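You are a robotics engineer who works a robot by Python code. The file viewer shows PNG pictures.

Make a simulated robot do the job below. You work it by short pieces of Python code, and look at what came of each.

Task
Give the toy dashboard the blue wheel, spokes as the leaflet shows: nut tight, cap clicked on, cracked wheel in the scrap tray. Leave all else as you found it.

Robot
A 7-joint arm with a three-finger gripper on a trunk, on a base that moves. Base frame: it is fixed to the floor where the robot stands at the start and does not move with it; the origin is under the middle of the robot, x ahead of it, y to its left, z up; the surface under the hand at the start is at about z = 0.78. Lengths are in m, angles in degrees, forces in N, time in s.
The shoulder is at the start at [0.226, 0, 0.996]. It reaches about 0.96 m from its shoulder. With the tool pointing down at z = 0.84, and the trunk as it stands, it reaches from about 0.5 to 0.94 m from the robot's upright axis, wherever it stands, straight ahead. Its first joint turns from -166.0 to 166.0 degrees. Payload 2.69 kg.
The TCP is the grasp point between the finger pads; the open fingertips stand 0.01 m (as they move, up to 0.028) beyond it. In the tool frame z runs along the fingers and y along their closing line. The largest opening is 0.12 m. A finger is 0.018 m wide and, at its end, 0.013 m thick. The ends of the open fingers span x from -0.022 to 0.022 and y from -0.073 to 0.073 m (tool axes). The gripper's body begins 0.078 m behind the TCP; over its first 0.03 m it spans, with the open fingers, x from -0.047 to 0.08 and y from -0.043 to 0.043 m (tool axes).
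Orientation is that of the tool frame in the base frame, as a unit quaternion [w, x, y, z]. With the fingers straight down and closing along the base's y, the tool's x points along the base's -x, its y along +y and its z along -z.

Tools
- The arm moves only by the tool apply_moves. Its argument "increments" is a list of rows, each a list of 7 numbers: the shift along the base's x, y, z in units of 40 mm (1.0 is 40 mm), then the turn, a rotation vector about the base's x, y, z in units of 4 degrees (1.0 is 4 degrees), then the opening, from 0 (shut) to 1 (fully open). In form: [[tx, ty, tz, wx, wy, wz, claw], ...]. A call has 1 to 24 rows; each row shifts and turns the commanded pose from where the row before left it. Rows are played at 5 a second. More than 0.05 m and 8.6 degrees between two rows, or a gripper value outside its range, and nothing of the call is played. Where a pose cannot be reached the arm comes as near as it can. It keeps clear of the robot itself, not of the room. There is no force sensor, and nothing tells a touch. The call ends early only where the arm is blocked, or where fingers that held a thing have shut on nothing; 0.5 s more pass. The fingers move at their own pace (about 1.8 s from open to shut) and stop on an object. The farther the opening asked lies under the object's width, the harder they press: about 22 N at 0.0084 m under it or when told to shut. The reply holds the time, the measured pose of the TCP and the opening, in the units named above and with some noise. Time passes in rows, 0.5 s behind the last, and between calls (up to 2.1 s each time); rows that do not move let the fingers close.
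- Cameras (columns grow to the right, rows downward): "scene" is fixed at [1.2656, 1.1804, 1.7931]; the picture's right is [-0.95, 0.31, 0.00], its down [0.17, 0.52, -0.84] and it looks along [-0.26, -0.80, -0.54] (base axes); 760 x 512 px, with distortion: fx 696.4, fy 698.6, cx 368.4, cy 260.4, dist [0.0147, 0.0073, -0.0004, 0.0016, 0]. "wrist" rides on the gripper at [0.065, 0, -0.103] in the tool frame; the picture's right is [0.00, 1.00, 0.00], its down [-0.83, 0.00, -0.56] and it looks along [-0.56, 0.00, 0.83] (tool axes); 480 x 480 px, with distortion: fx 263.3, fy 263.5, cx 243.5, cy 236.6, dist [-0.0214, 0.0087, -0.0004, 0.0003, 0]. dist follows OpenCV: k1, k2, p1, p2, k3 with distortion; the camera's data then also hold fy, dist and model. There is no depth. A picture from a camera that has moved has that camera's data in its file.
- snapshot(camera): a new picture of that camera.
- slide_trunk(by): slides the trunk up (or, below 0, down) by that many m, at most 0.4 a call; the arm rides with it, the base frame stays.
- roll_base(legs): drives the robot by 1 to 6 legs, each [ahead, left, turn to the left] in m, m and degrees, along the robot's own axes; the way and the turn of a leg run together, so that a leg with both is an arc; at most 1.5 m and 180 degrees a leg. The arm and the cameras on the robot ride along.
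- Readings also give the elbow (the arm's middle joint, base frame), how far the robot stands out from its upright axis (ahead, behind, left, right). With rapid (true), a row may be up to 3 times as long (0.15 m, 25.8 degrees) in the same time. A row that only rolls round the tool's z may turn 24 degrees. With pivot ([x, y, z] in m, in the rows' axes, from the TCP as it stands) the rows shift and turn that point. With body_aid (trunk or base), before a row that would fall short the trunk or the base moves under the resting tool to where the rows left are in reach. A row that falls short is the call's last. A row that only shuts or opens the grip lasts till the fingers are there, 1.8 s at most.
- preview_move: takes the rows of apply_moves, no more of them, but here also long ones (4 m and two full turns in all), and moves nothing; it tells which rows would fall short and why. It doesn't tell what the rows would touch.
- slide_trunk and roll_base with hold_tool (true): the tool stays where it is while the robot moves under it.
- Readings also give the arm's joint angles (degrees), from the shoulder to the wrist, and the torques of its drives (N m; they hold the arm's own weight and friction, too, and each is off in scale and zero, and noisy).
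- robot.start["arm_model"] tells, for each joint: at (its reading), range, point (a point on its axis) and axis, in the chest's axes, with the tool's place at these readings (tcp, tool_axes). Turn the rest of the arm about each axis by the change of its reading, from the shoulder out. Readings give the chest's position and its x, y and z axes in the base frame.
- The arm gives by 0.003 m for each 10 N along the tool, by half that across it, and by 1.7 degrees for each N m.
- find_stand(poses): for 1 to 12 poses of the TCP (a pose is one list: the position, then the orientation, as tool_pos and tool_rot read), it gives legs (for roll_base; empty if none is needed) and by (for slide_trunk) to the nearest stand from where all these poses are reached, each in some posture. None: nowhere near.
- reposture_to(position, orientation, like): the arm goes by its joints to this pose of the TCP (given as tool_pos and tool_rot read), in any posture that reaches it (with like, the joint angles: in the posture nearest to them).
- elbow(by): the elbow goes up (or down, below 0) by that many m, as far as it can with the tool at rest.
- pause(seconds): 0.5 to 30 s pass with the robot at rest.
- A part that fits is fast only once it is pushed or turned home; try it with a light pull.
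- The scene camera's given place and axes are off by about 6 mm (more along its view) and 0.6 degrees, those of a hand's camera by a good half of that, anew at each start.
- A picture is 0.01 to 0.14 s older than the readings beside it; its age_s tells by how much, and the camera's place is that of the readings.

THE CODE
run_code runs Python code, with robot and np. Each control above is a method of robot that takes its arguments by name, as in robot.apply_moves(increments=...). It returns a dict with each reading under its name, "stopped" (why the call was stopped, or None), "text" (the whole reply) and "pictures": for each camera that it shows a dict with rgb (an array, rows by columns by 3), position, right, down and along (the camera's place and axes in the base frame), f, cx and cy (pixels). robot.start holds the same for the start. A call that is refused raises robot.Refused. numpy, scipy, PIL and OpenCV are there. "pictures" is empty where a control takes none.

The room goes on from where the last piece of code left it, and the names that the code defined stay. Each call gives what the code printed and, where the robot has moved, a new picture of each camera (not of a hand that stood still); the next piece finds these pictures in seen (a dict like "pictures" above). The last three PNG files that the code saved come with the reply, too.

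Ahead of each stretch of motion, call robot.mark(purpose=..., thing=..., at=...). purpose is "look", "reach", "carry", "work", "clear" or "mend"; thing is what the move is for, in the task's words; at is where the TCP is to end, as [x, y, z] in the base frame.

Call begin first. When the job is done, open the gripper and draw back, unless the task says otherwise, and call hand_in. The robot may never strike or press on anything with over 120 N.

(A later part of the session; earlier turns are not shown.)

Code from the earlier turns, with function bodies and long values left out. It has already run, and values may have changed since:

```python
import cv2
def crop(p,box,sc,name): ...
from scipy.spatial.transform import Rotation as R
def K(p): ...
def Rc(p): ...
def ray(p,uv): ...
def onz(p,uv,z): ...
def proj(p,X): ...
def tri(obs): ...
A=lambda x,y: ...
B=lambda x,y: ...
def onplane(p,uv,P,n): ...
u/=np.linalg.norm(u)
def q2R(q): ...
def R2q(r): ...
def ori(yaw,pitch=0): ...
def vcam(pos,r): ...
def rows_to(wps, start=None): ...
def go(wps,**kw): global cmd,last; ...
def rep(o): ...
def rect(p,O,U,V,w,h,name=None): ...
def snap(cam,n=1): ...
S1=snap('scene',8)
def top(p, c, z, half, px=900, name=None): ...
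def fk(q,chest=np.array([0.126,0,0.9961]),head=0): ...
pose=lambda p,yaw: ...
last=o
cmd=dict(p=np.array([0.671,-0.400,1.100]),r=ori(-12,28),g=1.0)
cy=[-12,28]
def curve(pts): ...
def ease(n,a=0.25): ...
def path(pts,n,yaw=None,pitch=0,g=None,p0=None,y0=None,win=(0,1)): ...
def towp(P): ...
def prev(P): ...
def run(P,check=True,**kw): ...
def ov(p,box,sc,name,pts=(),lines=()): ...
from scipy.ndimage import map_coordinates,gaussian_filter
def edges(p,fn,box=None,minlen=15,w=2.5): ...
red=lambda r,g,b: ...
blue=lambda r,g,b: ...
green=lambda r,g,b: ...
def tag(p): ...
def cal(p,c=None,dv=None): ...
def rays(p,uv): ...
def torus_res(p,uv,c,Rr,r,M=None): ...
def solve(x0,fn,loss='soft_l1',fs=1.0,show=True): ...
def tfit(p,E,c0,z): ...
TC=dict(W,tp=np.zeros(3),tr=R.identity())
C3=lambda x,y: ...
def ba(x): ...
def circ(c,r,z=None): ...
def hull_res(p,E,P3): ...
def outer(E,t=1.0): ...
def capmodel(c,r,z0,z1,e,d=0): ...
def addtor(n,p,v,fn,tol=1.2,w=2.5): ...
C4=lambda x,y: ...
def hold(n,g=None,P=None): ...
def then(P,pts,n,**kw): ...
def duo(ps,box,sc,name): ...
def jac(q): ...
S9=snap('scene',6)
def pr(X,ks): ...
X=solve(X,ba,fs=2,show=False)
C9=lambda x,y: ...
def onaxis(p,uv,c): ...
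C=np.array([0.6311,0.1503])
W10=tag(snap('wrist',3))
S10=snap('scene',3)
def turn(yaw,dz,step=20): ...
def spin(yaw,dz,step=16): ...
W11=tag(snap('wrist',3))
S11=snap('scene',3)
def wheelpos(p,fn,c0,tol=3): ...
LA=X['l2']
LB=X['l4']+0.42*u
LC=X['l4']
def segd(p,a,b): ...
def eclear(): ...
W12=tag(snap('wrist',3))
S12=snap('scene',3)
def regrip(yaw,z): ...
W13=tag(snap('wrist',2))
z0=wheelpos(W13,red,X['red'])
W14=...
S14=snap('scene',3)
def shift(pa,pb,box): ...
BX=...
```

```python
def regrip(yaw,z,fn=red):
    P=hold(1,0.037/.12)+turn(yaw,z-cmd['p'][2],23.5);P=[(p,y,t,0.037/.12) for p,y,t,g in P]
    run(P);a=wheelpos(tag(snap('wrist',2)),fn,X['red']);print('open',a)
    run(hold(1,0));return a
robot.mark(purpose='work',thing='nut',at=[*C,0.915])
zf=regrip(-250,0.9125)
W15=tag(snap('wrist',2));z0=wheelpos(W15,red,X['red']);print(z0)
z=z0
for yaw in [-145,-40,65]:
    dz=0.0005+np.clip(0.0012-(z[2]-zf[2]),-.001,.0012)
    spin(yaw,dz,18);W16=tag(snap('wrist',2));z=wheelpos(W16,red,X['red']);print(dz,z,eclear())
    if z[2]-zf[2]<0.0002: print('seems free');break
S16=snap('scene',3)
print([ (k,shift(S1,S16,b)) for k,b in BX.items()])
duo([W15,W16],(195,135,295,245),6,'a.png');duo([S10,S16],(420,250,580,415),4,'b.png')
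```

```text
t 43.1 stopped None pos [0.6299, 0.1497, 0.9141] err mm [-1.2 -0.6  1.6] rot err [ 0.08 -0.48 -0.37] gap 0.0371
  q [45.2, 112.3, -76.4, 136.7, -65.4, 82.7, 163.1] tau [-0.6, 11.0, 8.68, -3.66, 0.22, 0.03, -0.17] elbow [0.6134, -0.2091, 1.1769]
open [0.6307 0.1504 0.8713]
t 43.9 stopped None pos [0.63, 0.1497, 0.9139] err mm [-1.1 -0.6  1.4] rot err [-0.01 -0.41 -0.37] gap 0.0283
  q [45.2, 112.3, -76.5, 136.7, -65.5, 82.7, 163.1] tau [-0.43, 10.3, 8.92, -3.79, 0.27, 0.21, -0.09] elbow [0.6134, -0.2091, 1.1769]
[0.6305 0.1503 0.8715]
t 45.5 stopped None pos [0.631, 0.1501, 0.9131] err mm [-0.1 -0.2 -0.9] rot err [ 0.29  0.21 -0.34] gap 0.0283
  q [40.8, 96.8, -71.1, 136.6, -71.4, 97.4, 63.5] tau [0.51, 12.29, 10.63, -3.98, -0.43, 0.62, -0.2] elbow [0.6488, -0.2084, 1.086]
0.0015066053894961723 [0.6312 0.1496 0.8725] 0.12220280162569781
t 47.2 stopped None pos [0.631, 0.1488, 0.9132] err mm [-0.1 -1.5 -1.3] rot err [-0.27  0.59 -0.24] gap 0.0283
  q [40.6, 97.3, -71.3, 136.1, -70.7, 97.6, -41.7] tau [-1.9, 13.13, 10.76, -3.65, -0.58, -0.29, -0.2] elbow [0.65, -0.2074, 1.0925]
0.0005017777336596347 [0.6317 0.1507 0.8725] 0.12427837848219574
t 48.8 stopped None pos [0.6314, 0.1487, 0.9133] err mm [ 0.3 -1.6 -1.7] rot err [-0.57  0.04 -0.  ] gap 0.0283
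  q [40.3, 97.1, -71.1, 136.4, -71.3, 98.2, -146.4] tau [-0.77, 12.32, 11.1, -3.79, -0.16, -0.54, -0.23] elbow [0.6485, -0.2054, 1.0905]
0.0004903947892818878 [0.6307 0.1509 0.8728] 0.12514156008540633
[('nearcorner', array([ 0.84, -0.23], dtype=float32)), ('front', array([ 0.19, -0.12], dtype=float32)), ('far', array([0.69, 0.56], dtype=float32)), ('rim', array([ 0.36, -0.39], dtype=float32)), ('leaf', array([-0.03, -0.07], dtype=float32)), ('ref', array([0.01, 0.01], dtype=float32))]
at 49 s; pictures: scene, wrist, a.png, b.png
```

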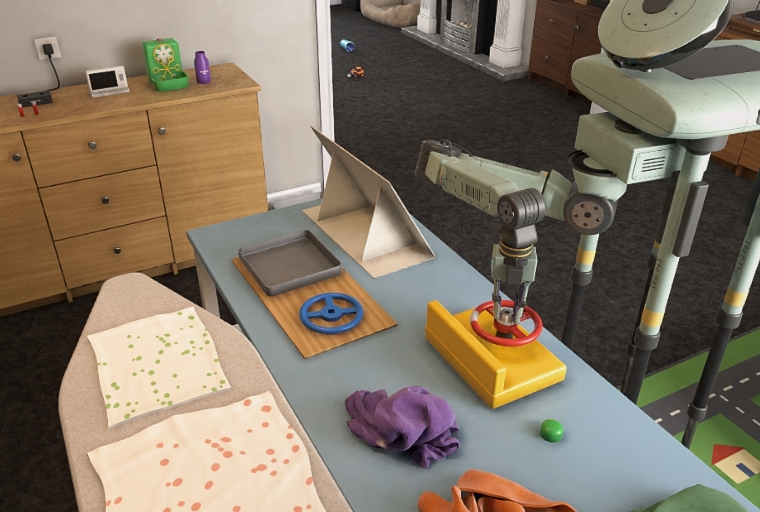

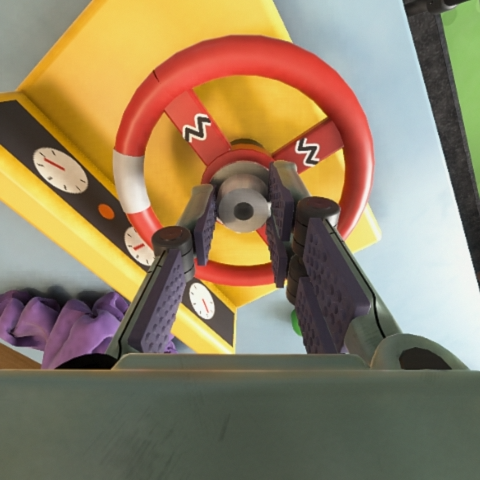

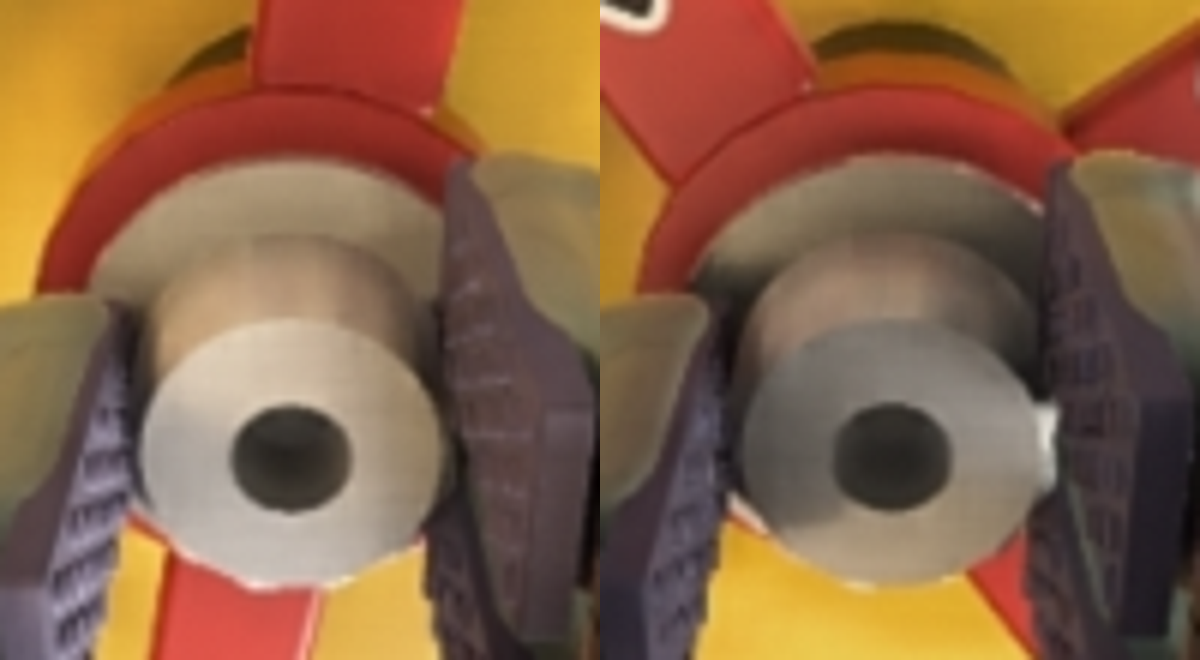

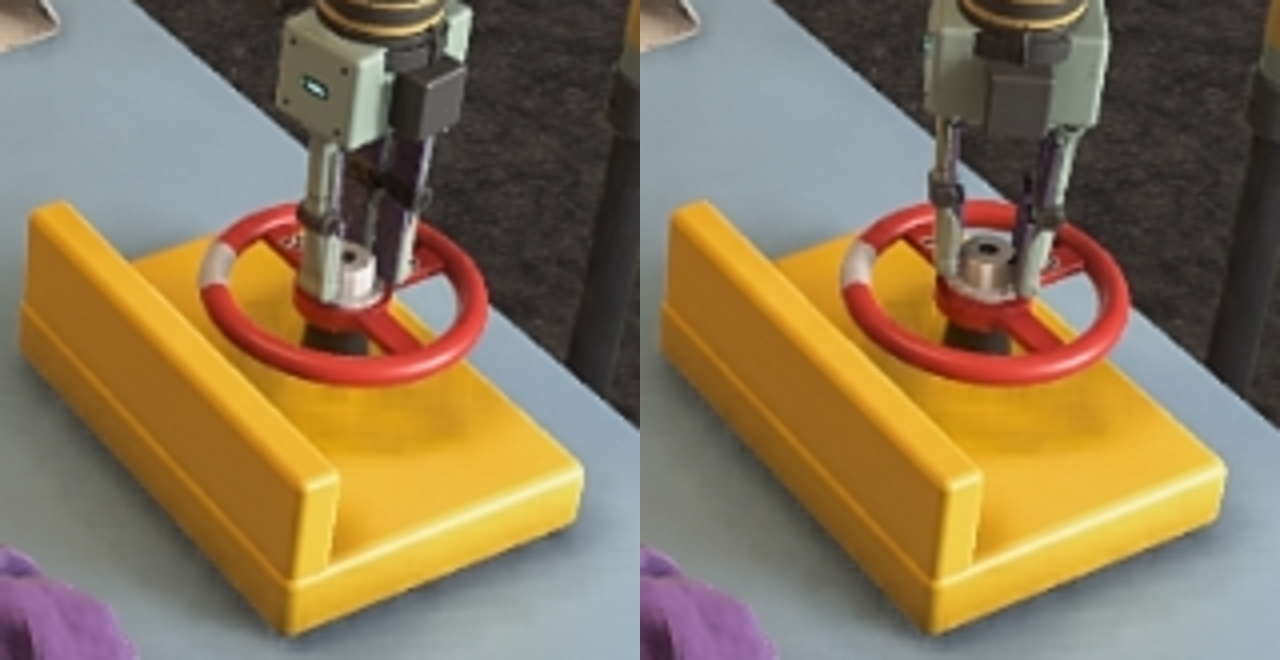

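```python
def radial(p,c,r0,r1,n=48,a0=0,a1=2*np.pi):
    I=np.asarray(p['rgb']).astype(float);out=[]
    for a in np.linspace(a0,a1,n,endpoint=False):
        nn=np.array([np.cos(a),np.sin(a)]);t=np.arange(r0,r1,.2)
        prf=np.stack([map_coordinates(I[...,k],[c[1]+t*nn[1],c[0]+t*nn[0]],order=1) for k in range(3)],1)
        d=np.linalg.norm(np.diff(prf,axis=0),axis=1)**2;tt=(t[1:]+t[:-1])/2;m=abs(tt-tt[d.argmax()])<1.6
        out.append(np.array(c)+nn*(d*tt)[m].sum()/d[m].sum())
    return np.array(out)
def holepx(p,c=(243,210),r=9.4):
    for i in range(3):
        E=radial(p,c,r-3,r+3);x=solve(dict(c=c,r=[r,r]),lambda x:[(np.linalg.norm((E-x['c'])/x['r'],axis=1)-1)*r],'cauchy',.3,False);c=x['c']
    return c,x['r']
for n,p in dict(W10=W10,W11=W11,W12=W12,W13=W13,W14=W14,W15=W15,W16=W16).items():
    c,r=holepx(p);wp=wheelpos(p,red,X['red']);print(n,c,r,(onaxis(cal(p),c,wp)-wp)*1000)
```

```text
W10 [242.8644 209.98  ] [10.1124  9.0476] [-0.0256 -0.0091 22.0134]
W11 [242.8394 210.1796] [10.1442  8.9164] [-0.0829  0.0007 22.9708]
W12 [242.9389 210.2303] [10.1581  9.0311] [ 0.0303 -0.0067 23.5967]
W13 [242.5924 212.1299] [10.1763  9.0064] [ 0.0942  0.0331 23.4055]
W14 [242.6954 212.0335] [10.113   9.0924] [-0.0028  0.0013 24.6134]
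W15 [243.0586 211.0482] [10.0762  8.9392] [ 0.0688  0.0245 24.7327]
W16 [243.1459 210.8526] [10.0318  9.0116] [ 0.0671 -0.0318 25.4119]
at 49 s; pictures: none, as the robot has not moved
```

```python
def nutrise(p,fn=red):
    c,r=holepx(p);wp=wheelpos(p,fn,X['red']);return c,wp,(onaxis(cal(p),c,wp)-wp)[2]*1000
robot.mark(purpose='work',thing='nut',at=[*C,float(cmd['p'][2]+0.003)])
run(path([cmd['p']+[0,0,0.003]],2))
W17=tag(snap('wrist',2));S17=snap('scene',3);print(nutrise(W17))
print([ (k,shift(S16,S17,b)) for k,b in BX.items()])
```

```text
t 49.7 stopped None pos [0.6311, 0.1503, 0.9155] err mm [ 0.   0.  -2.5] rot err [-0.44  0.26 -0.32] gap 0.0283
  q [40.2, 97.2, -70.8, 136.1, -70.9, 98.2, -146.2] tau [-0.54, 13.42, 12.96, -3.29, 0.26, 0.03, -0.15] elbow [0.6521, -0.2063, 1.0926]
(array([243.0135, 210.8849]), array([0.6304, 0.1508, 0.8752]), np.float64(26.499292669647566))
[('nearcorner', array([-0.42,  0.25], dtype=float32)), ('front', array([ 0.51, -0.19], dtype=float32)), ('far', array([0.89, 0.77], dtype=float32)), ('rim', array([-0.06, -0.03], dtype=float32)), ('leaf', array([-0.01, -0.  ], dtype=float32)), ('ref', array([-0.01, -0.01], dtype=float32))]
at 50 s; pictures: scene, wrist
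```

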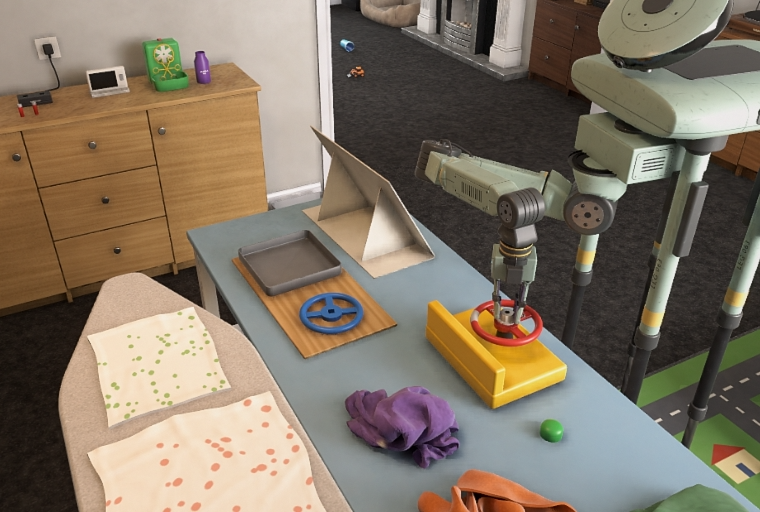

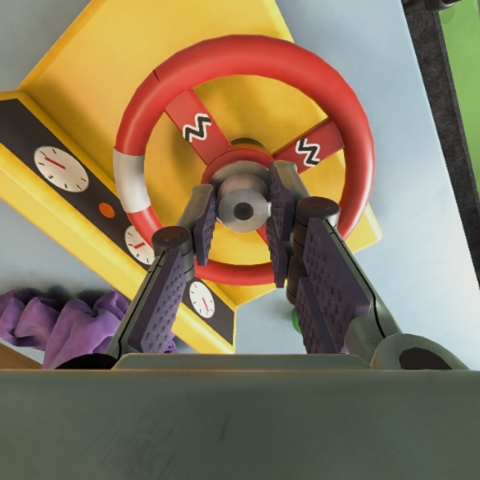

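```python
def regrip(yaw,z,zn,fn=red,c=None):
    c=C if c is None else c
    P=path([(*cmd['p'][:2],zn)],2) if abs(zn-cmd['p'][2])>.002 else []
    p0=P[-1][0] if P else cmd['p'];g=0.037/.12
    P+=[(p0,cy[0],0,g)];n=int(np.ceil(abs(yaw-cy[0])/23.5))
    P+=[(p0+(np.r_[c,z]-p0)*(i+1)/n,cy[0]+(yaw-cy[0])*(i+1)/n,0,g) for i in range(n)]
    run(P);a=wheelpos(tag(snap('wrist',2)),fn,X['red']);print('open',a)
    run(hold(1,0));return a
robot.mark(purpose='work',thing='nut',at=[*C,0.916])
zf=regrip(-250,0.9138,0.9135)
W18=tag(snap('wrist',2));nr=nutrise(W18);print(nr);z=nr[1]
for yaw in [-145,-40,65]:
    dz=0.00044+np.clip(0.0011-(z[2]-zf[2]),-.001,.0012)
    spin(yaw,dz,18);W19=tag(snap('wrist',2));nr=nutrise(W19);z=nr[1];print(dz,nr,eclear())
    if z[2]-zf[2]<0.0003: print('seems free');break
S19=snap('scene',3)
print([ (k,shift(S1,S19,b)) for k,b in BX.items()])
duo([W18,W19],(195,135,295,245),6,'a.png');duo([S10,S19],(420,250,580,415),4,'b.png')
```

```text
t 53.7 stopped None pos [0.6321, 0.1488, 0.9144] err mm [ 1.  -1.5  0.6] rot err [ 0.15 -0.39 -0.37] gap 0.0363
  q [45.2, 112.2, -76.0, 136.7, -65.3, 83.0, 163.1] tau [-0.11, 10.52, 9.17, -3.8, 0.31, 0.21, -0.14] elbow [0.6133, -0.2112, 1.1798]
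open [0.6293 0.1506 0.8712]
t 54.4 stopped None pos [0.6302, 0.1494, 0.9146] err mm [-0.9 -0.9  0.8] rot err [-0.04 -0.25 -0.46] gap 0.0287
  q [45.3, 112.1, -76.0, 136.8, -65.1, 83.1, 163.1] tau [0.05, 10.46, 9.68, -4.61, -0.46, -0.15, -0.13] elbow [0.612, -0.2096, 1.1772]
(array([242.4672, 212.4047]), array([0.6305, 0.1513, 0.8712]), np.float64(26.1484245986513))
t 56.2 stopped None pos [0.6308, 0.1501, 0.9141] err mm [-0.3 -0.2 -1.3] rot err [0.29 0.21 0.06] gap 0.0287
  q [41.3, 98.6, -71.6, 136.4, -70.3, 95.8, 62.5] tau [-0.09, 12.16, 10.28, -3.81, -0.61, 0.83, -0.19] elbow [0.645, -0.2097, 1.0993]
0.0015942734205162267 (array([242.4017, 212.393 ]), array([0.6303, 0.1495, 0.8721]), np.float64(26.821672588556055)) 0.131222018682023
t 57.7 stopped None pos [0.6304, 0.15, 0.9167] err mm [-0.7 -0.3  0.7] rot err [-0.27  0.59 -0.24] gap 0.0287
  q [40.8, 98.4, -71.3, 136.1, -70.0, 96.8, -41.9] tau [-1.01, 12.77, 11.2, -4.32, -0.69, -0.1, -0.11] elbow [0.6479, -0.2062, 1.0985]
0.0006267723802530077 (array([242.3865, 210.7676]), array([0.6318, 0.1499, 0.8724]), np.float64(25.907905456033387)) 0.1290396795976336
t 59.3 stopped None pos [0.6304, 0.149, 0.9153] err mm [-0.7 -1.3 -1.1] rot err [-0.47  0.11 -0.16] gap 0.0287
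  q [40.7, 98.4, -71.1, 136.3, -70.4, 97.1, -146.7] tau [-0.66, 11.75, 11.2, -4.25, -0.3, -0.23, -0.22] elbow [0.6482, -0.2047, 1.0987]
0.00035623046199419233 (array([242.6648, 211.3826]), array([0.631 , 0.1513, 0.8725]), np.float64(26.8554824133731)) 0.12919948896752545
[('nearcorner', array([ 0.73, -0.15], dtype=float32)), ('front', array([0.34, 0.22], dtype=float32)), ('far', array([0.7 , 0.17], dtype=float32)), ('rim', array([ 0.65, -0.21], dtype=float32)), ('leaf', array([-0.02, -0.05], dtype=float32)), ('ref', array([0.03, 0.  ], dtype=float32))]
at 59 s; pictures: scene, wrist, a.png, b.png
```

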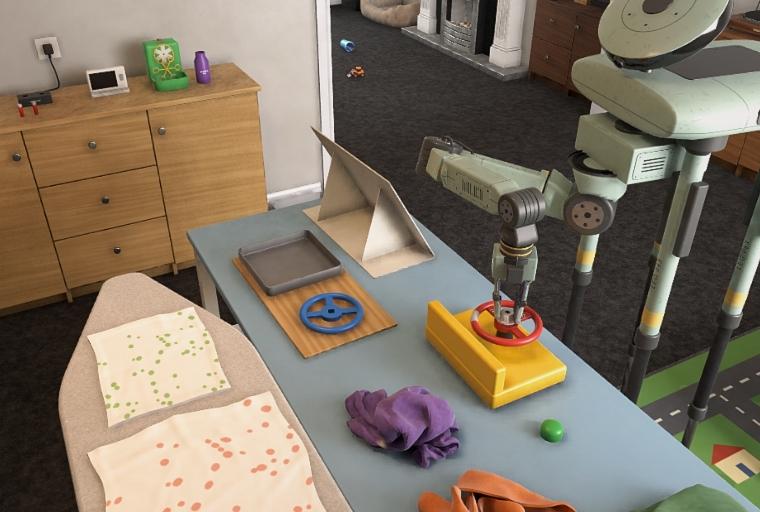

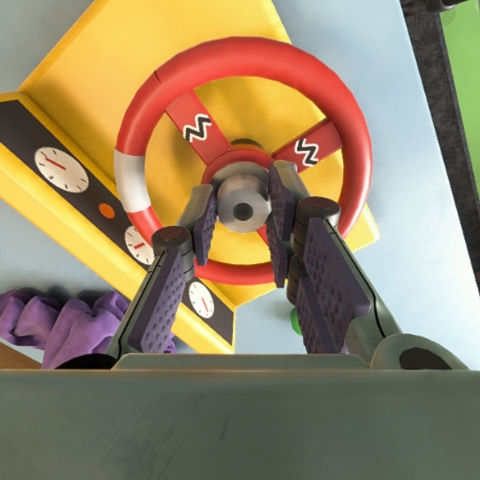

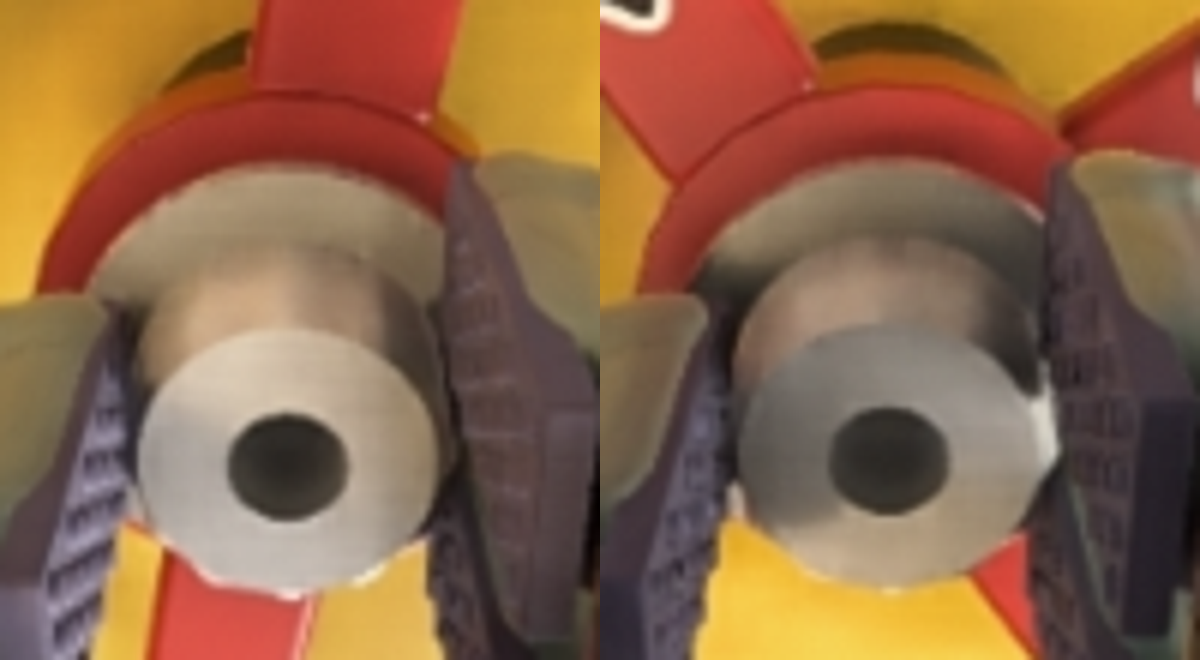

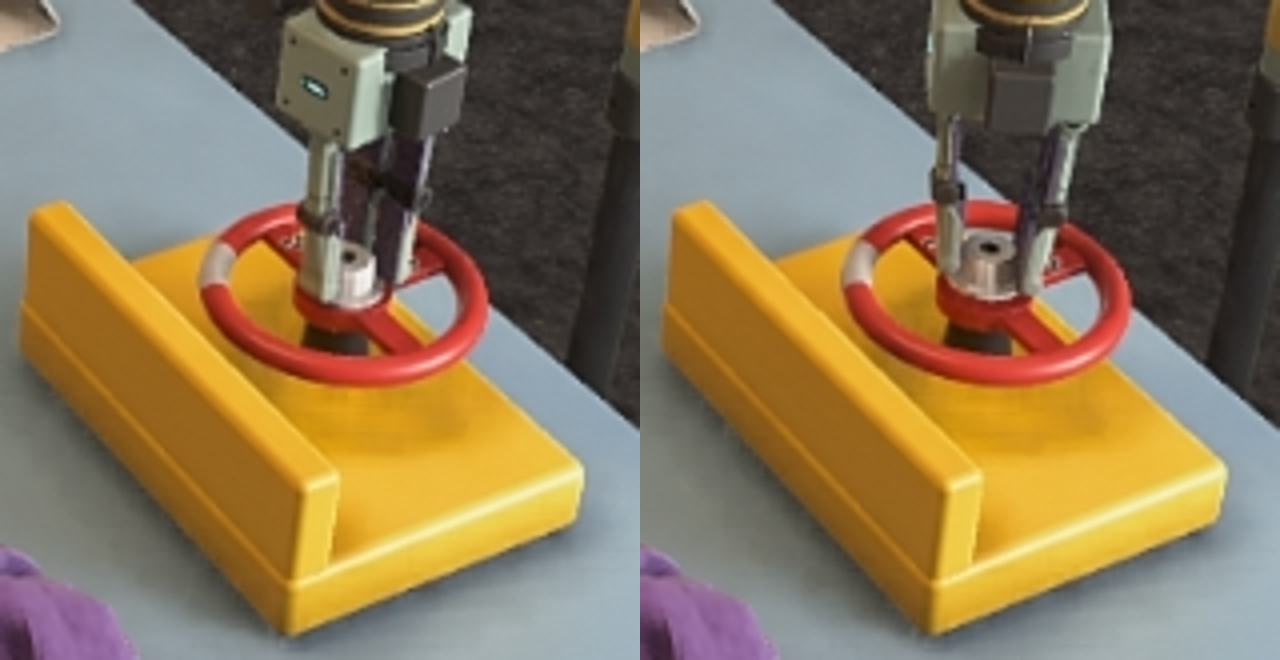

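```python
C=np.array([0.6305,0.1503])
robot.mark(purpose='work',thing='nut',at=[*C,0.9175])
zf=regrip(-250,0.9152,0.9152)
W20=tag(snap('wrist',2));nr=nutrise(W20);print(nr);z=nr[1]
for yaw in [-145,-40,65]:
    dz=0.00044+np.clip(0.0011-(z[2]-zf[2]),-.001,.0012)
    spin(yaw,dz,18);W21=tag(snap('wrist',2));nr=nutrise(W21);z=nr[1];print(dz,nr,eclear())
    if z[2]-zf[2]<0.0003: print('seems free');break
S21=snap('scene',3)
print([ (k,shift(S1,S21,b)) for k,b in BX.items()])
duo([W20,W21],(195,135,295,245),6,'a.png');duo([S10,S21],(420,250,580,415),4,'b.png')
```

```text
t 63.2 stopped None pos [0.6308, 0.15, 0.9166] err mm [ 0.3 -0.3  1.4] rot err [ 0.12 -0.23 -0.46] gap 0.0366
  q [44.9, 110.7, -75.1, 136.5, -65.6, 84.8, 163.8] tau [0.04, 11.15, 8.57, -3.88, 0.37, 0.12, -0.18] elbow [0.6183, -0.2089, 1.1708]
open [0.6293 0.1505 0.8706]
t 64.0 stopped None pos [0.6305, 0.1491, 0.9153] err mm [ 0.  -1.2  0.1] rot err [ 0.03 -0.16 -0.37] gap 0.0285
  q [44.8, 110.7, -75.2, 136.6, -65.6, 84.7, 163.8] tau [-0.26, 11.05, 9.2, -4.54, -0.32, 0.02, -0.23] elbow [0.6183, -0.2089, 1.1708]
(array([241.8678, 210.6902]), array([0.6304, 0.1505, 0.8713]), np.float64(27.231599006405148))
t 65.7 stopped None pos [0.6308, 0.1494, 0.9157] err mm [ 0.3 -0.9 -0.4] rot err [ 0.33  0.1  -0.31] gap 0.0285
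  q [40.8, 97.2, -70.7, 136.5, -70.9, 97.5, 63.5] tau [-0.29, 12.01, 10.15, -3.33, 0.17, 0.19, -0.28] elbow [0.647, -0.2099, 1.0908]
0.0008590259106286001 (array([241.801 , 210.7072]), array([0.6301, 0.1503, 0.8716]), np.float64(27.558218185986583)) 0.1256054011104295
t 67.4 stopped None pos [0.6309, 0.1497, 0.9172] err mm [ 0.4 -0.6  0.6] rot err [-0.18  0.19 -0.13] gap 0.0285
  q [40.4, 97.1, -70.5, 136.1, -70.6, 98.1, -41.6] tau [-0.73, 11.77, 9.29, -2.66, 0.14, 0.26, -0.17] elbow [0.6512, -0.206, 1.0916]
0.0005480382305863706 (array([241.8126, 209.3875]), array([0.6301, 0.1502, 0.8711]), np.float64(28.316196116236924)) 0.12315160822327591
t 69.0 stopped None pos [0.6305, 0.1499, 0.9188] err mm [ 0.  -0.4  1.2] rot err [-0.13 -0.22 -0.  ] gap 0.0285
  q [40.1, 96.6, -70.0, 136.3, -71.0, 99.0, -146.1] tau [-0.68, 12.4, 10.12, -2.59, 0.15, 0.19, -0.13] elbow [0.6503, -0.2019, 1.0884]
0.0010404047187404651 (array([241.8954, 210.7227]), array([0.6301, 0.1507, 0.8707]), np.float64(30.34555634374869)) 0.12354085622198822
seems free
[('nearcorner', array([ 0.72, -0.15], dtype=float32)), ('front', array([0.32, 0.21], dtype=float32)), ('far', array([0.72, 0.2 ], dtype=float32)), ('rim', array([ 0.62, -0.2 ], dtype=float32)), ('leaf', array([-0.02, -0.06], dtype=float32)), ('ref', array([0.01, 0.01], dtype=float32))]
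at 69 s; pictures: scene, wrist, a.png, b.png
```

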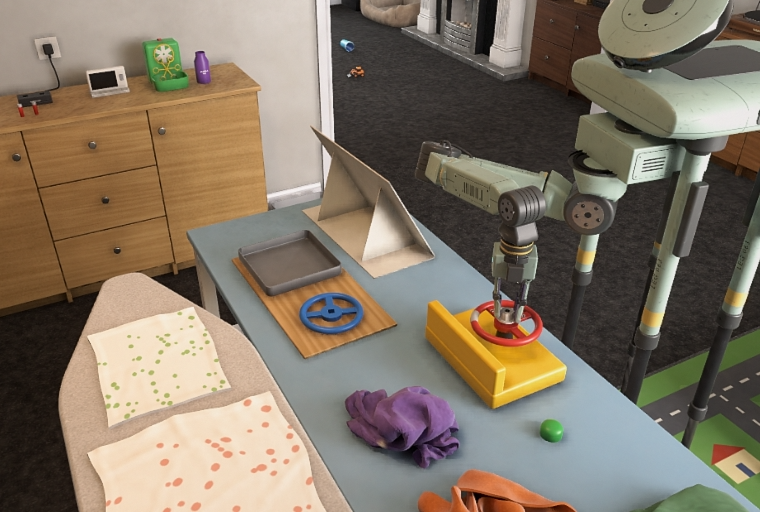

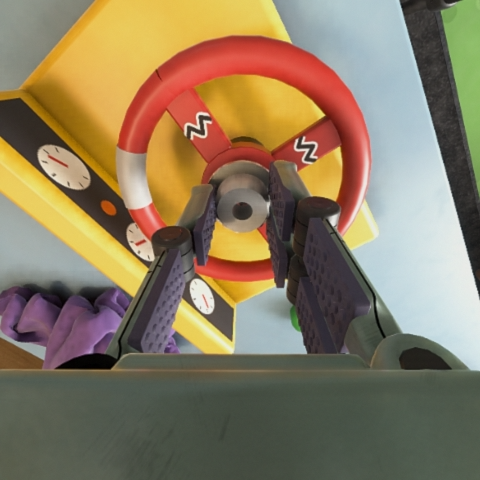

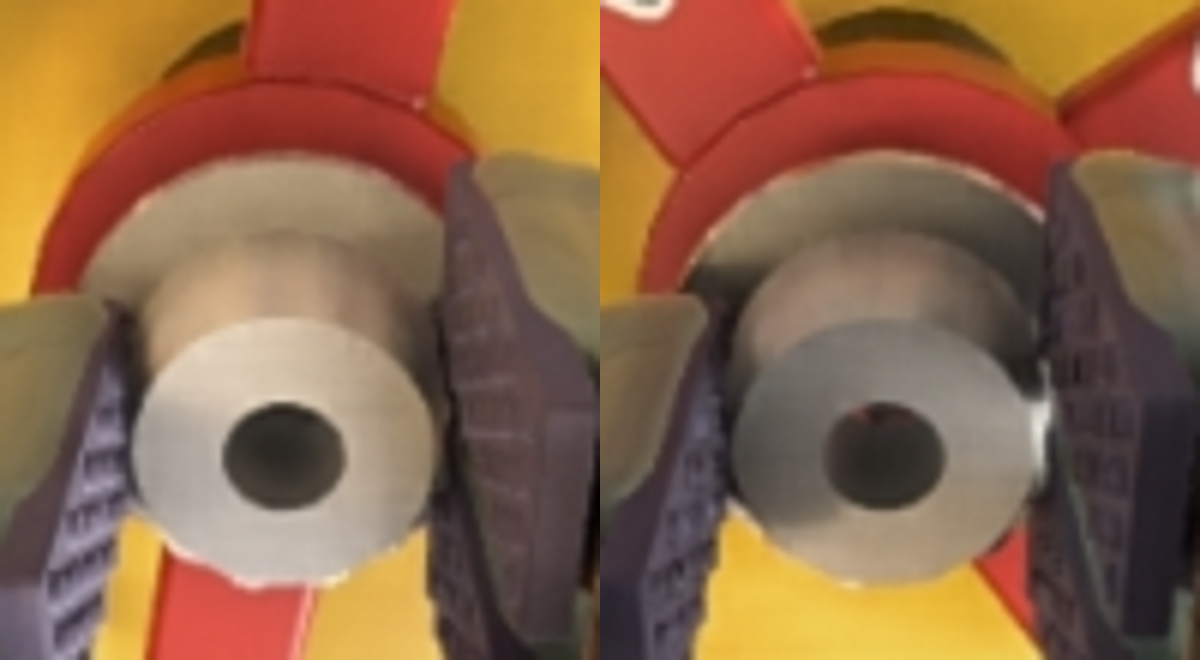

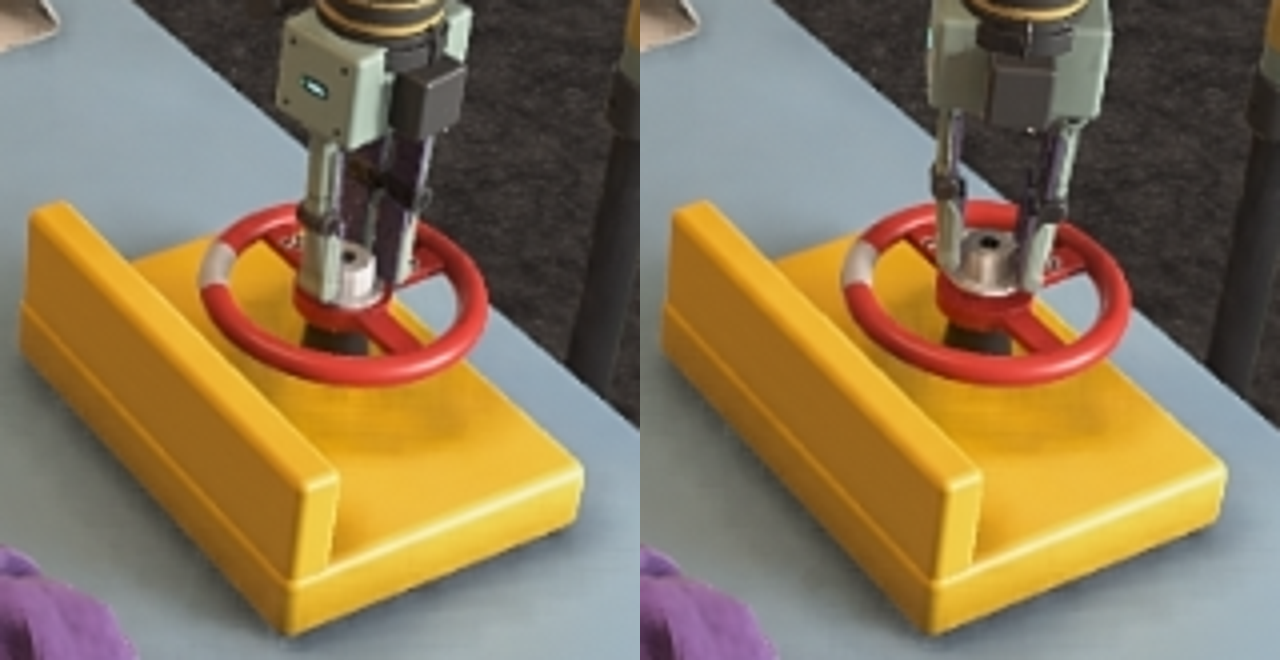

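```python
NUT=np.array([0.565,0.355]);print(cmd['p'])
robot.mark(purpose='carry',thing='nut',at=[*NUT,0.8125])
P=path([(*C,0.962),(0.61,0.23,0.962),(*NUT,0.95),(*NUT,0.825)],14,yaw=-45,win=(.07,1))
P=then(P,[(*NUT,0.8125)],3)
run(P)
W22=tag(snap('wrist',3));S22=snap('scene',6);print(holepx(W22))
crop(S22,(550,385,620,445),12,'b.png');crop(W22,(170,130,320,280),5,'a.png')
```

```text
[0.6305 0.1503 0.9176]
t 72.8 stopped None pos [0.5667, 0.3554, 0.8133] err mm [1.7 0.4 0.8] rot err [-0.23  0.34 -0.18] gap 0.0285
  q [0.7, 104.9, -96.1, 121.5, -79.8, 77.2, -16.1] tau [-0.64, 13.58, 10.8, -1.91, 0.16, 0.0, -0.16] elbow [0.7063, 0.0319, 1.1234]
(array([241.7021, 209.5304]), array([9.901 , 7.3913]))
at 73 s; pictures: scene, wrist, b.png, a.png
```

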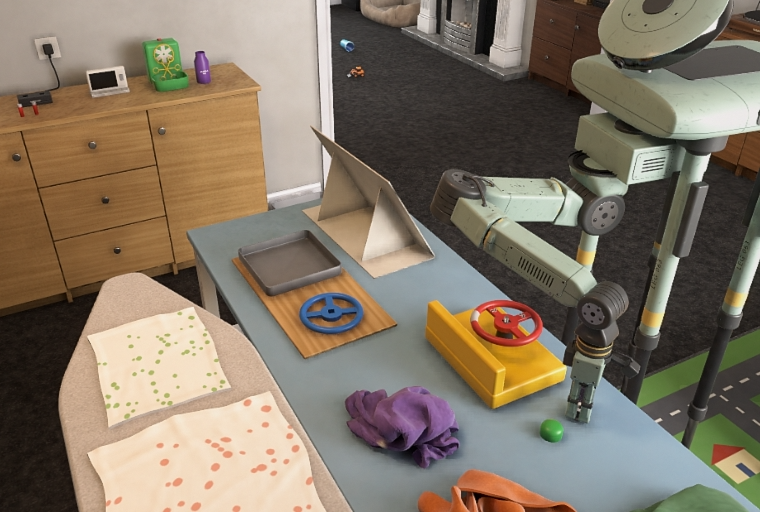

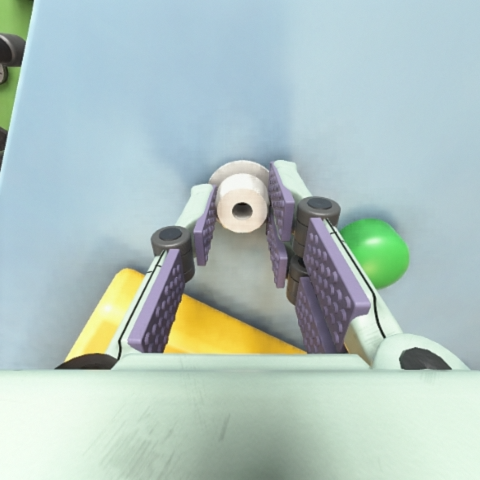

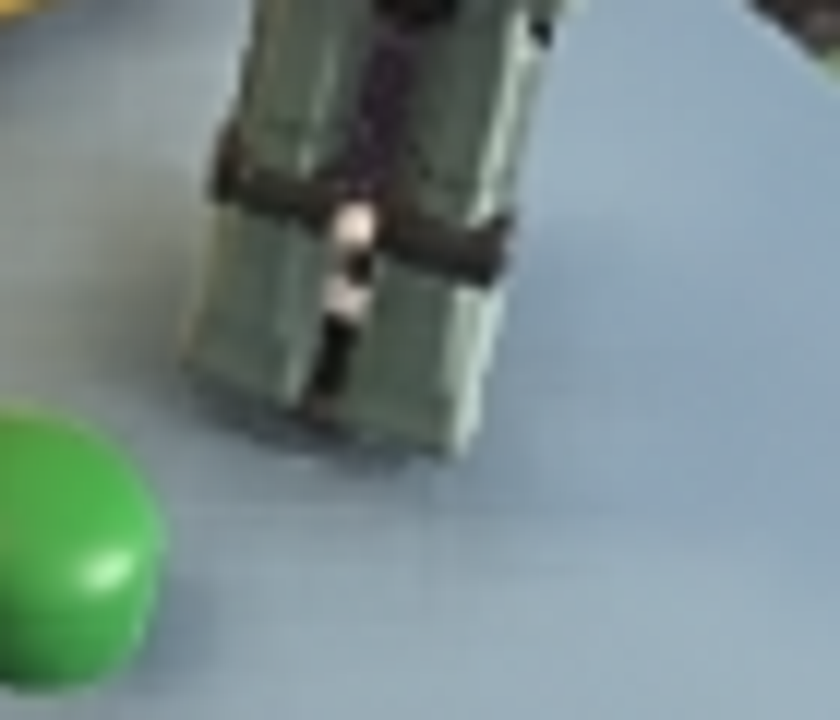

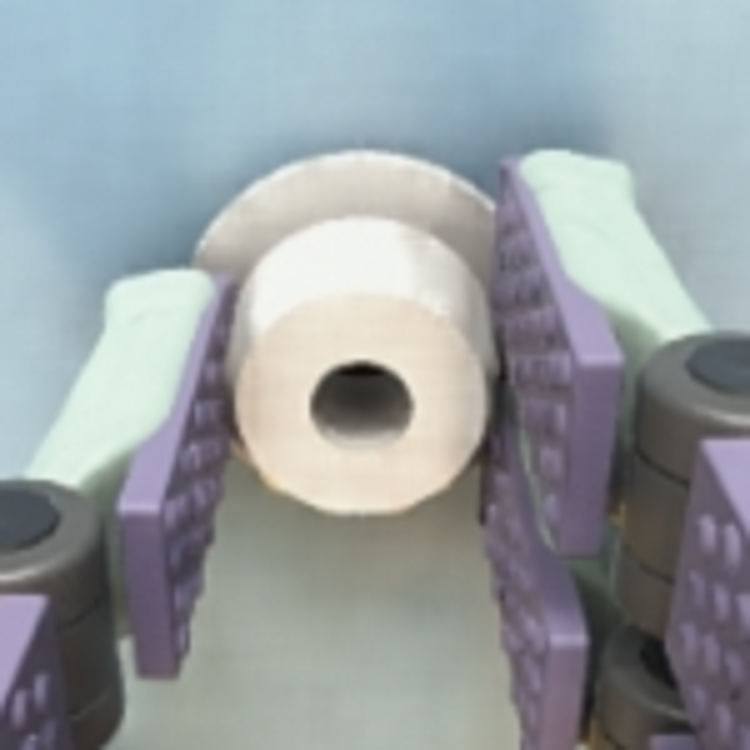

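```python
tcc=cal(TC)
print([onplane(tcc,uv,(xx,0,0),(1,0,0)) for uv,xx in [((242,219.7),-.0053),((242,205.1),-.0053),((242,201.7),.0053),((242,160),.021)]])
robot.mark(purpose='clear',thing='nut',at=[*NUT,0.812])
P=path([(*NUT,0.812)],1);run(P+hold(1,0.037/.12,P))
W23=tag(snap('wrist',3))
def dirv(a): return np.array([np.cos(np.radians(a)),np.sin(np.radians(a))])
PHI=54;RG=0.066;G=np.array([0.6298,0.1505])+RG*dirv(PHI);print(G)
robot.mark(purpose='reach',thing='cracked wheel',at=[*G,0.888])
run(path([(*NUT,0.95),(0.62,0.27,0.96),(*G,0.955),(*G,0.93)],22,yaw=PHI-270,win=(.08,1)))
W24=tag(snap('wrist',4));S24=snap('scene',6)
duo([W22,W23],(190,140,300,250),5,'a.png');top(cal(W24),C,0.874,0.1,800,'b.png');top(cal(W24),C,0.874,0.03,800,'c.png');
```

```text
[array([-0.0053, -0.    ,  0.016 ]), array([-0.0053, -0.0002,  0.0331]), array([ 0.0053, -0.    ,  0.016 ]), array([ 0.021 , -0.0001,  0.0343])]
t 73.4 stopped None pos [0.5667, 0.3555, 0.8133] err mm [1.7 0.5 1.3] rot err [-0.23  0.34 -0.18] gap 0.0367
  q [0.7, 104.9, -96.1, 121.5, -79.8, 77.2, -16.1] tau [-0.25, 13.81, 10.75, -1.7, 0.26, 0.14, -0.17] elbow [0.7063, 0.0319, 1.1234]
[0.6686 0.2039]
t 78.2 stopped None pos [0.6691, 0.2033, 0.9312] err mm [ 0.5 -0.6  1.2] rot err [ 0.18 -0.18 -0.47] gap 0.0367
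  q [33.6, 108.2, -76.9, 125.3, -67.9, 89.5, 130.2] tau [-0.81, 12.36, 10.47, -3.45, 0.31, 0.26, -0.22] elbow [0.6577, -0.1605, 1.1559]
at 78 s; pictures: scene, wrist, a.png, b.png, c.png
```

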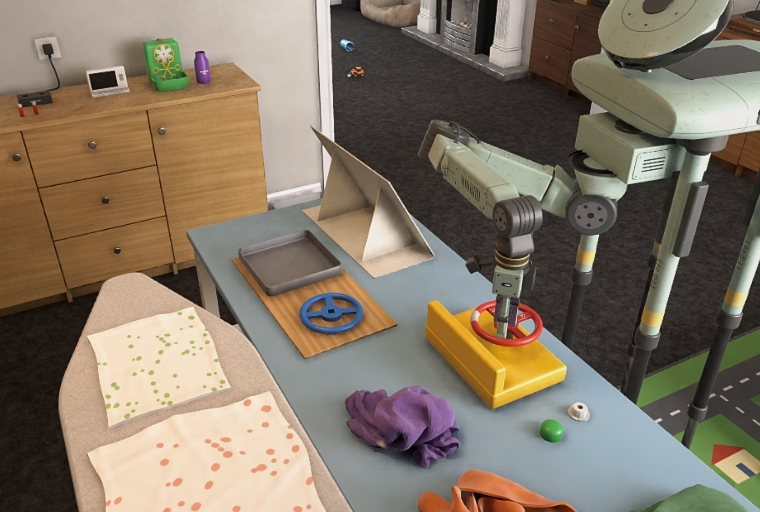

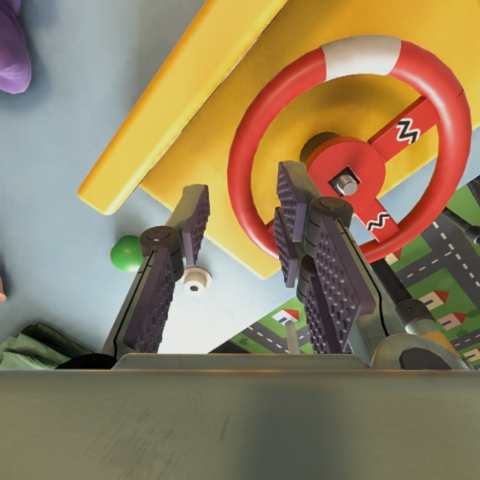

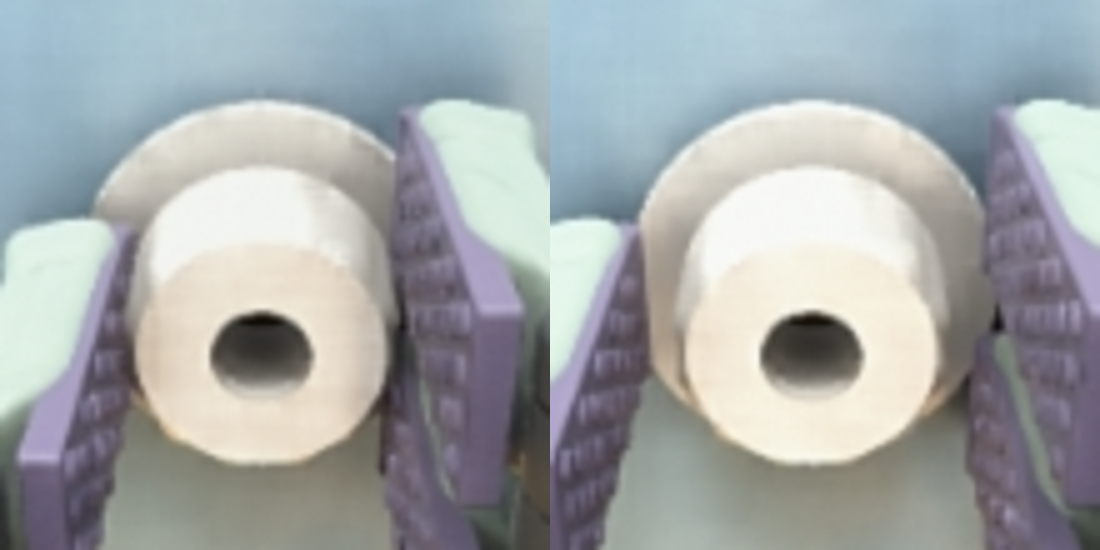

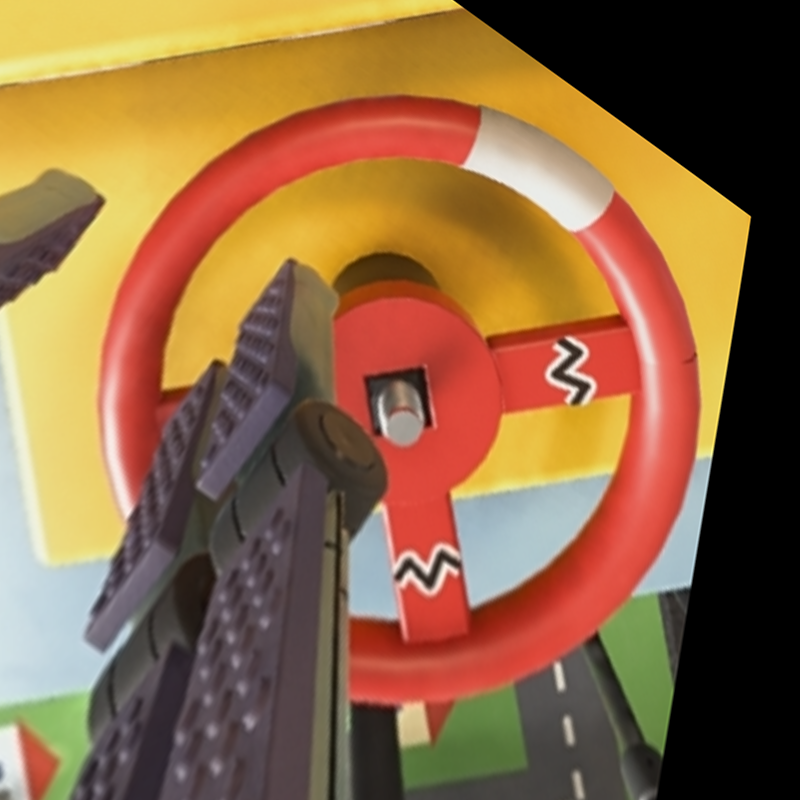

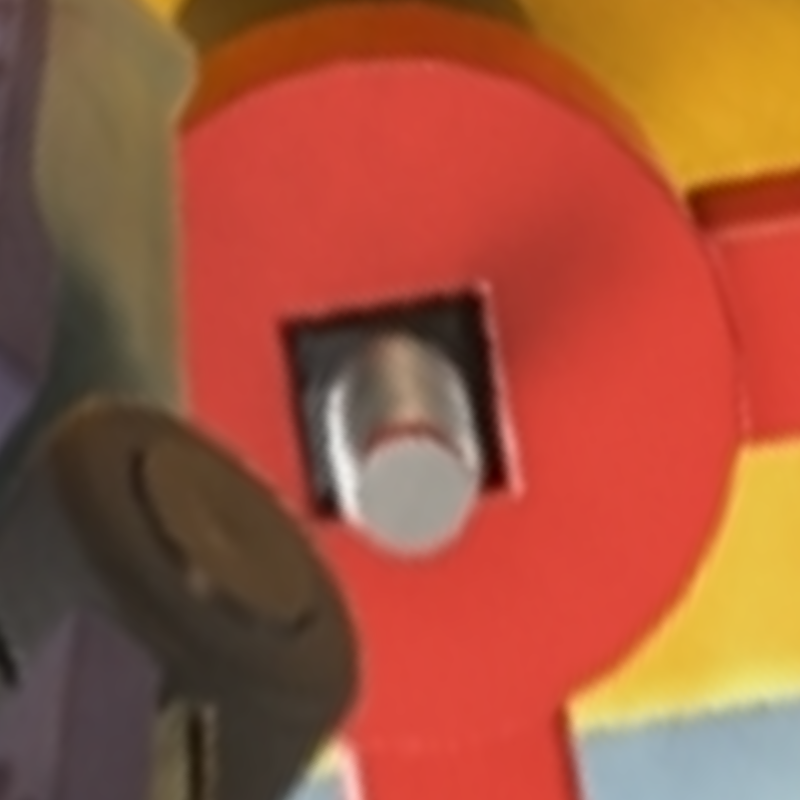

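```python
wp=wheelpos(W24,red,X['red']);print(wp)
sc=cal(S24)
top(sc,(0.995,-0.34),0.785,0.15,750,'a.png');top(sc,(0.995,-0.34),0.812,0.15,750,'b.png')
CH=np.array([0.257,-0.0007,1.0343])
def jac6(q):
    p0,M0,_=fk(q,CH);J=[]
    for i in range(7):
        p,M,_=fk(q+np.eye(7)[i]*.01,CH);J.append(np.r_[p-p0,R.from_matrix(M@M0.T).as_rotvec()]/np.radians(.01))
    return np.array(J).T,p0,M0
def sim(P,q):
    q=np.array(q,float);out=[]
    for p,y,t,g in P:
        for it in range(3):
            J,p0,M0=jac6(q);e=np.r_[p-p0,R.from_matrix(ori(y,t).as_matrix()@M0.T).as_rotvec()]
            q=q+np.degrees(np.linalg.pinv(J)@e)
        pts=fk(q,CH)[2];S_=np.vstack([np.linspace(pts[3],pts[4],8),np.linspace(pts[4],pts[5],20),np.linspace(pts[1],pts[3],10)])
        out.append((q.copy(),pts[3],min(min(segd(a,LA,LB),segd(a,LB,LC)) for a in S_)))
    return out
P=path([(0.72,-0.12,1.06),(0.645,0.11,1.01)],14,yaw=-25,p0=np.array([.671,-.4,1.1]),y0=-12);P=[(p,y,28*(1-(i+1)/14),g) for i,(p,y,t,g) in enumerate(P)]
print(sim(P,[109.7, 98.4, -54.5, 101.6, -77.9, 94.9, -169.8])[-1])
P=path([(*G,0.96),(0.86,0.02,0.97),(0.935,-0.29,0.96),(0.935,-0.29,0.82)],20,yaw=-123)
for (p,y,t,g),(q,e,d) in zip(P,sim(P,last['joint angles'])): print(p.round(3),q.round(),e.round(3),round(d,3))
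print(prev(P))
```

```text
[0.6305 0.1506 0.8711]
(array([ 64.448 , 132.7058, -65.7388, 128.9601, -43.0569,  78.9477,
       -85.6916]), array([ 0.4959, -0.2166,  1.289 ]), np.float64(0.34065160208308287))
[0.671 0.201 0.939] [ 33. 108. -76. 124. -67.  91. 125.] [ 0.659 -0.16   1.153] 0.167
[0.682 0.191 0.949] [ 35. 107. -74. 123. -67.  93. 118.] [ 0.656 -0.168  1.15 ] 0.163
[0.701 0.173 0.956] [ 37. 106. -73. 121. -68.  96. 109.] [ 0.65  -0.182  1.144] 0.158
[0.726 0.149 0.961] [ 40. 105. -73. 118. -69.  98.  99.] [ 0.643 -0.198  1.135] 0.153
[0.755 0.121 0.964] [ 43. 103. -72. 115. -71. 100.  88.] [ 0.636 -0.213  1.125] 0.149
[0.784 0.091 0.966] [ 45. 101. -72. 111. -73. 102.  77.] [ 0.629 -0.224  1.116] 0.142
[0.81  0.06  0.967] [ 47. 100. -72. 107. -75. 104.  67.] [ 0.622 -0.235  1.109] 0.134
[0.833 0.026 0.967] [ 49.  99. -72. 102. -77. 105.  56.] [ 0.615 -0.245  1.102] 0.125
[ 0.853 -0.01   0.967] [ 51.  98. -72.  98. -79. 106.  45.] [ 0.607 -0.254  1.097] 0.116
[ 0.87  -0.048  0.967] [ 53.  98. -73.  94. -81. 107.  34.] [ 0.6   -0.262  1.094] 0.108
[ 0.884 -0.086  0.966] [ 54.  97. -73.  90. -82. 107.  23.] [ 0.592 -0.27   1.091] 0.103
[ 0.895 -0.126  0.965] [ 56.  97. -73.  85. -84. 108.  12.] [ 0.586 -0.276  1.089] 0.1
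[ 0.905 -0.166  0.962] [ 57.  97. -73.  80. -86. 107.   1.] [ 0.58  -0.28   1.087] 0.098
[ 0.914 -0.205  0.953] [ 57.  96. -74.  75. -88. 107. -10.] [ 0.577 -0.283  1.083] 0.093
[ 0.923 -0.24   0.935] [ 58.  95. -76.  70. -90. 105. -21.] [ 0.577 -0.285  1.076] 0.08
[ 0.93  -0.268  0.906] [ 58.  93. -77.  66. -92. 103. -30.] [ 0.577 -0.286  1.063] 0.06
[ 0.933 -0.283  0.875] [ 58.  91. -79.  65. -94. 100. -37.] [ 0.577 -0.287  1.048] 0.036
[ 0.935 -0.288  0.849] [ 58.  89. -80.  64. -95.  98. -42.] [ 0.576 -0.288  1.035] 0.017
[ 0.935 -0.29   0.83 ] [ 58.  88. -81.  64. -96.  97. -47.] [ 0.575 -0.289  1.026] 0.004
[ 0.935 -0.29   0.82 ] [ 58.  87. -82.  64. -96.  96. -52.] [ 0.575 -0.289  1.021] 0.007
every row is in reach
at 78 s; pictures: scene, wrist, a.png, b.png
```

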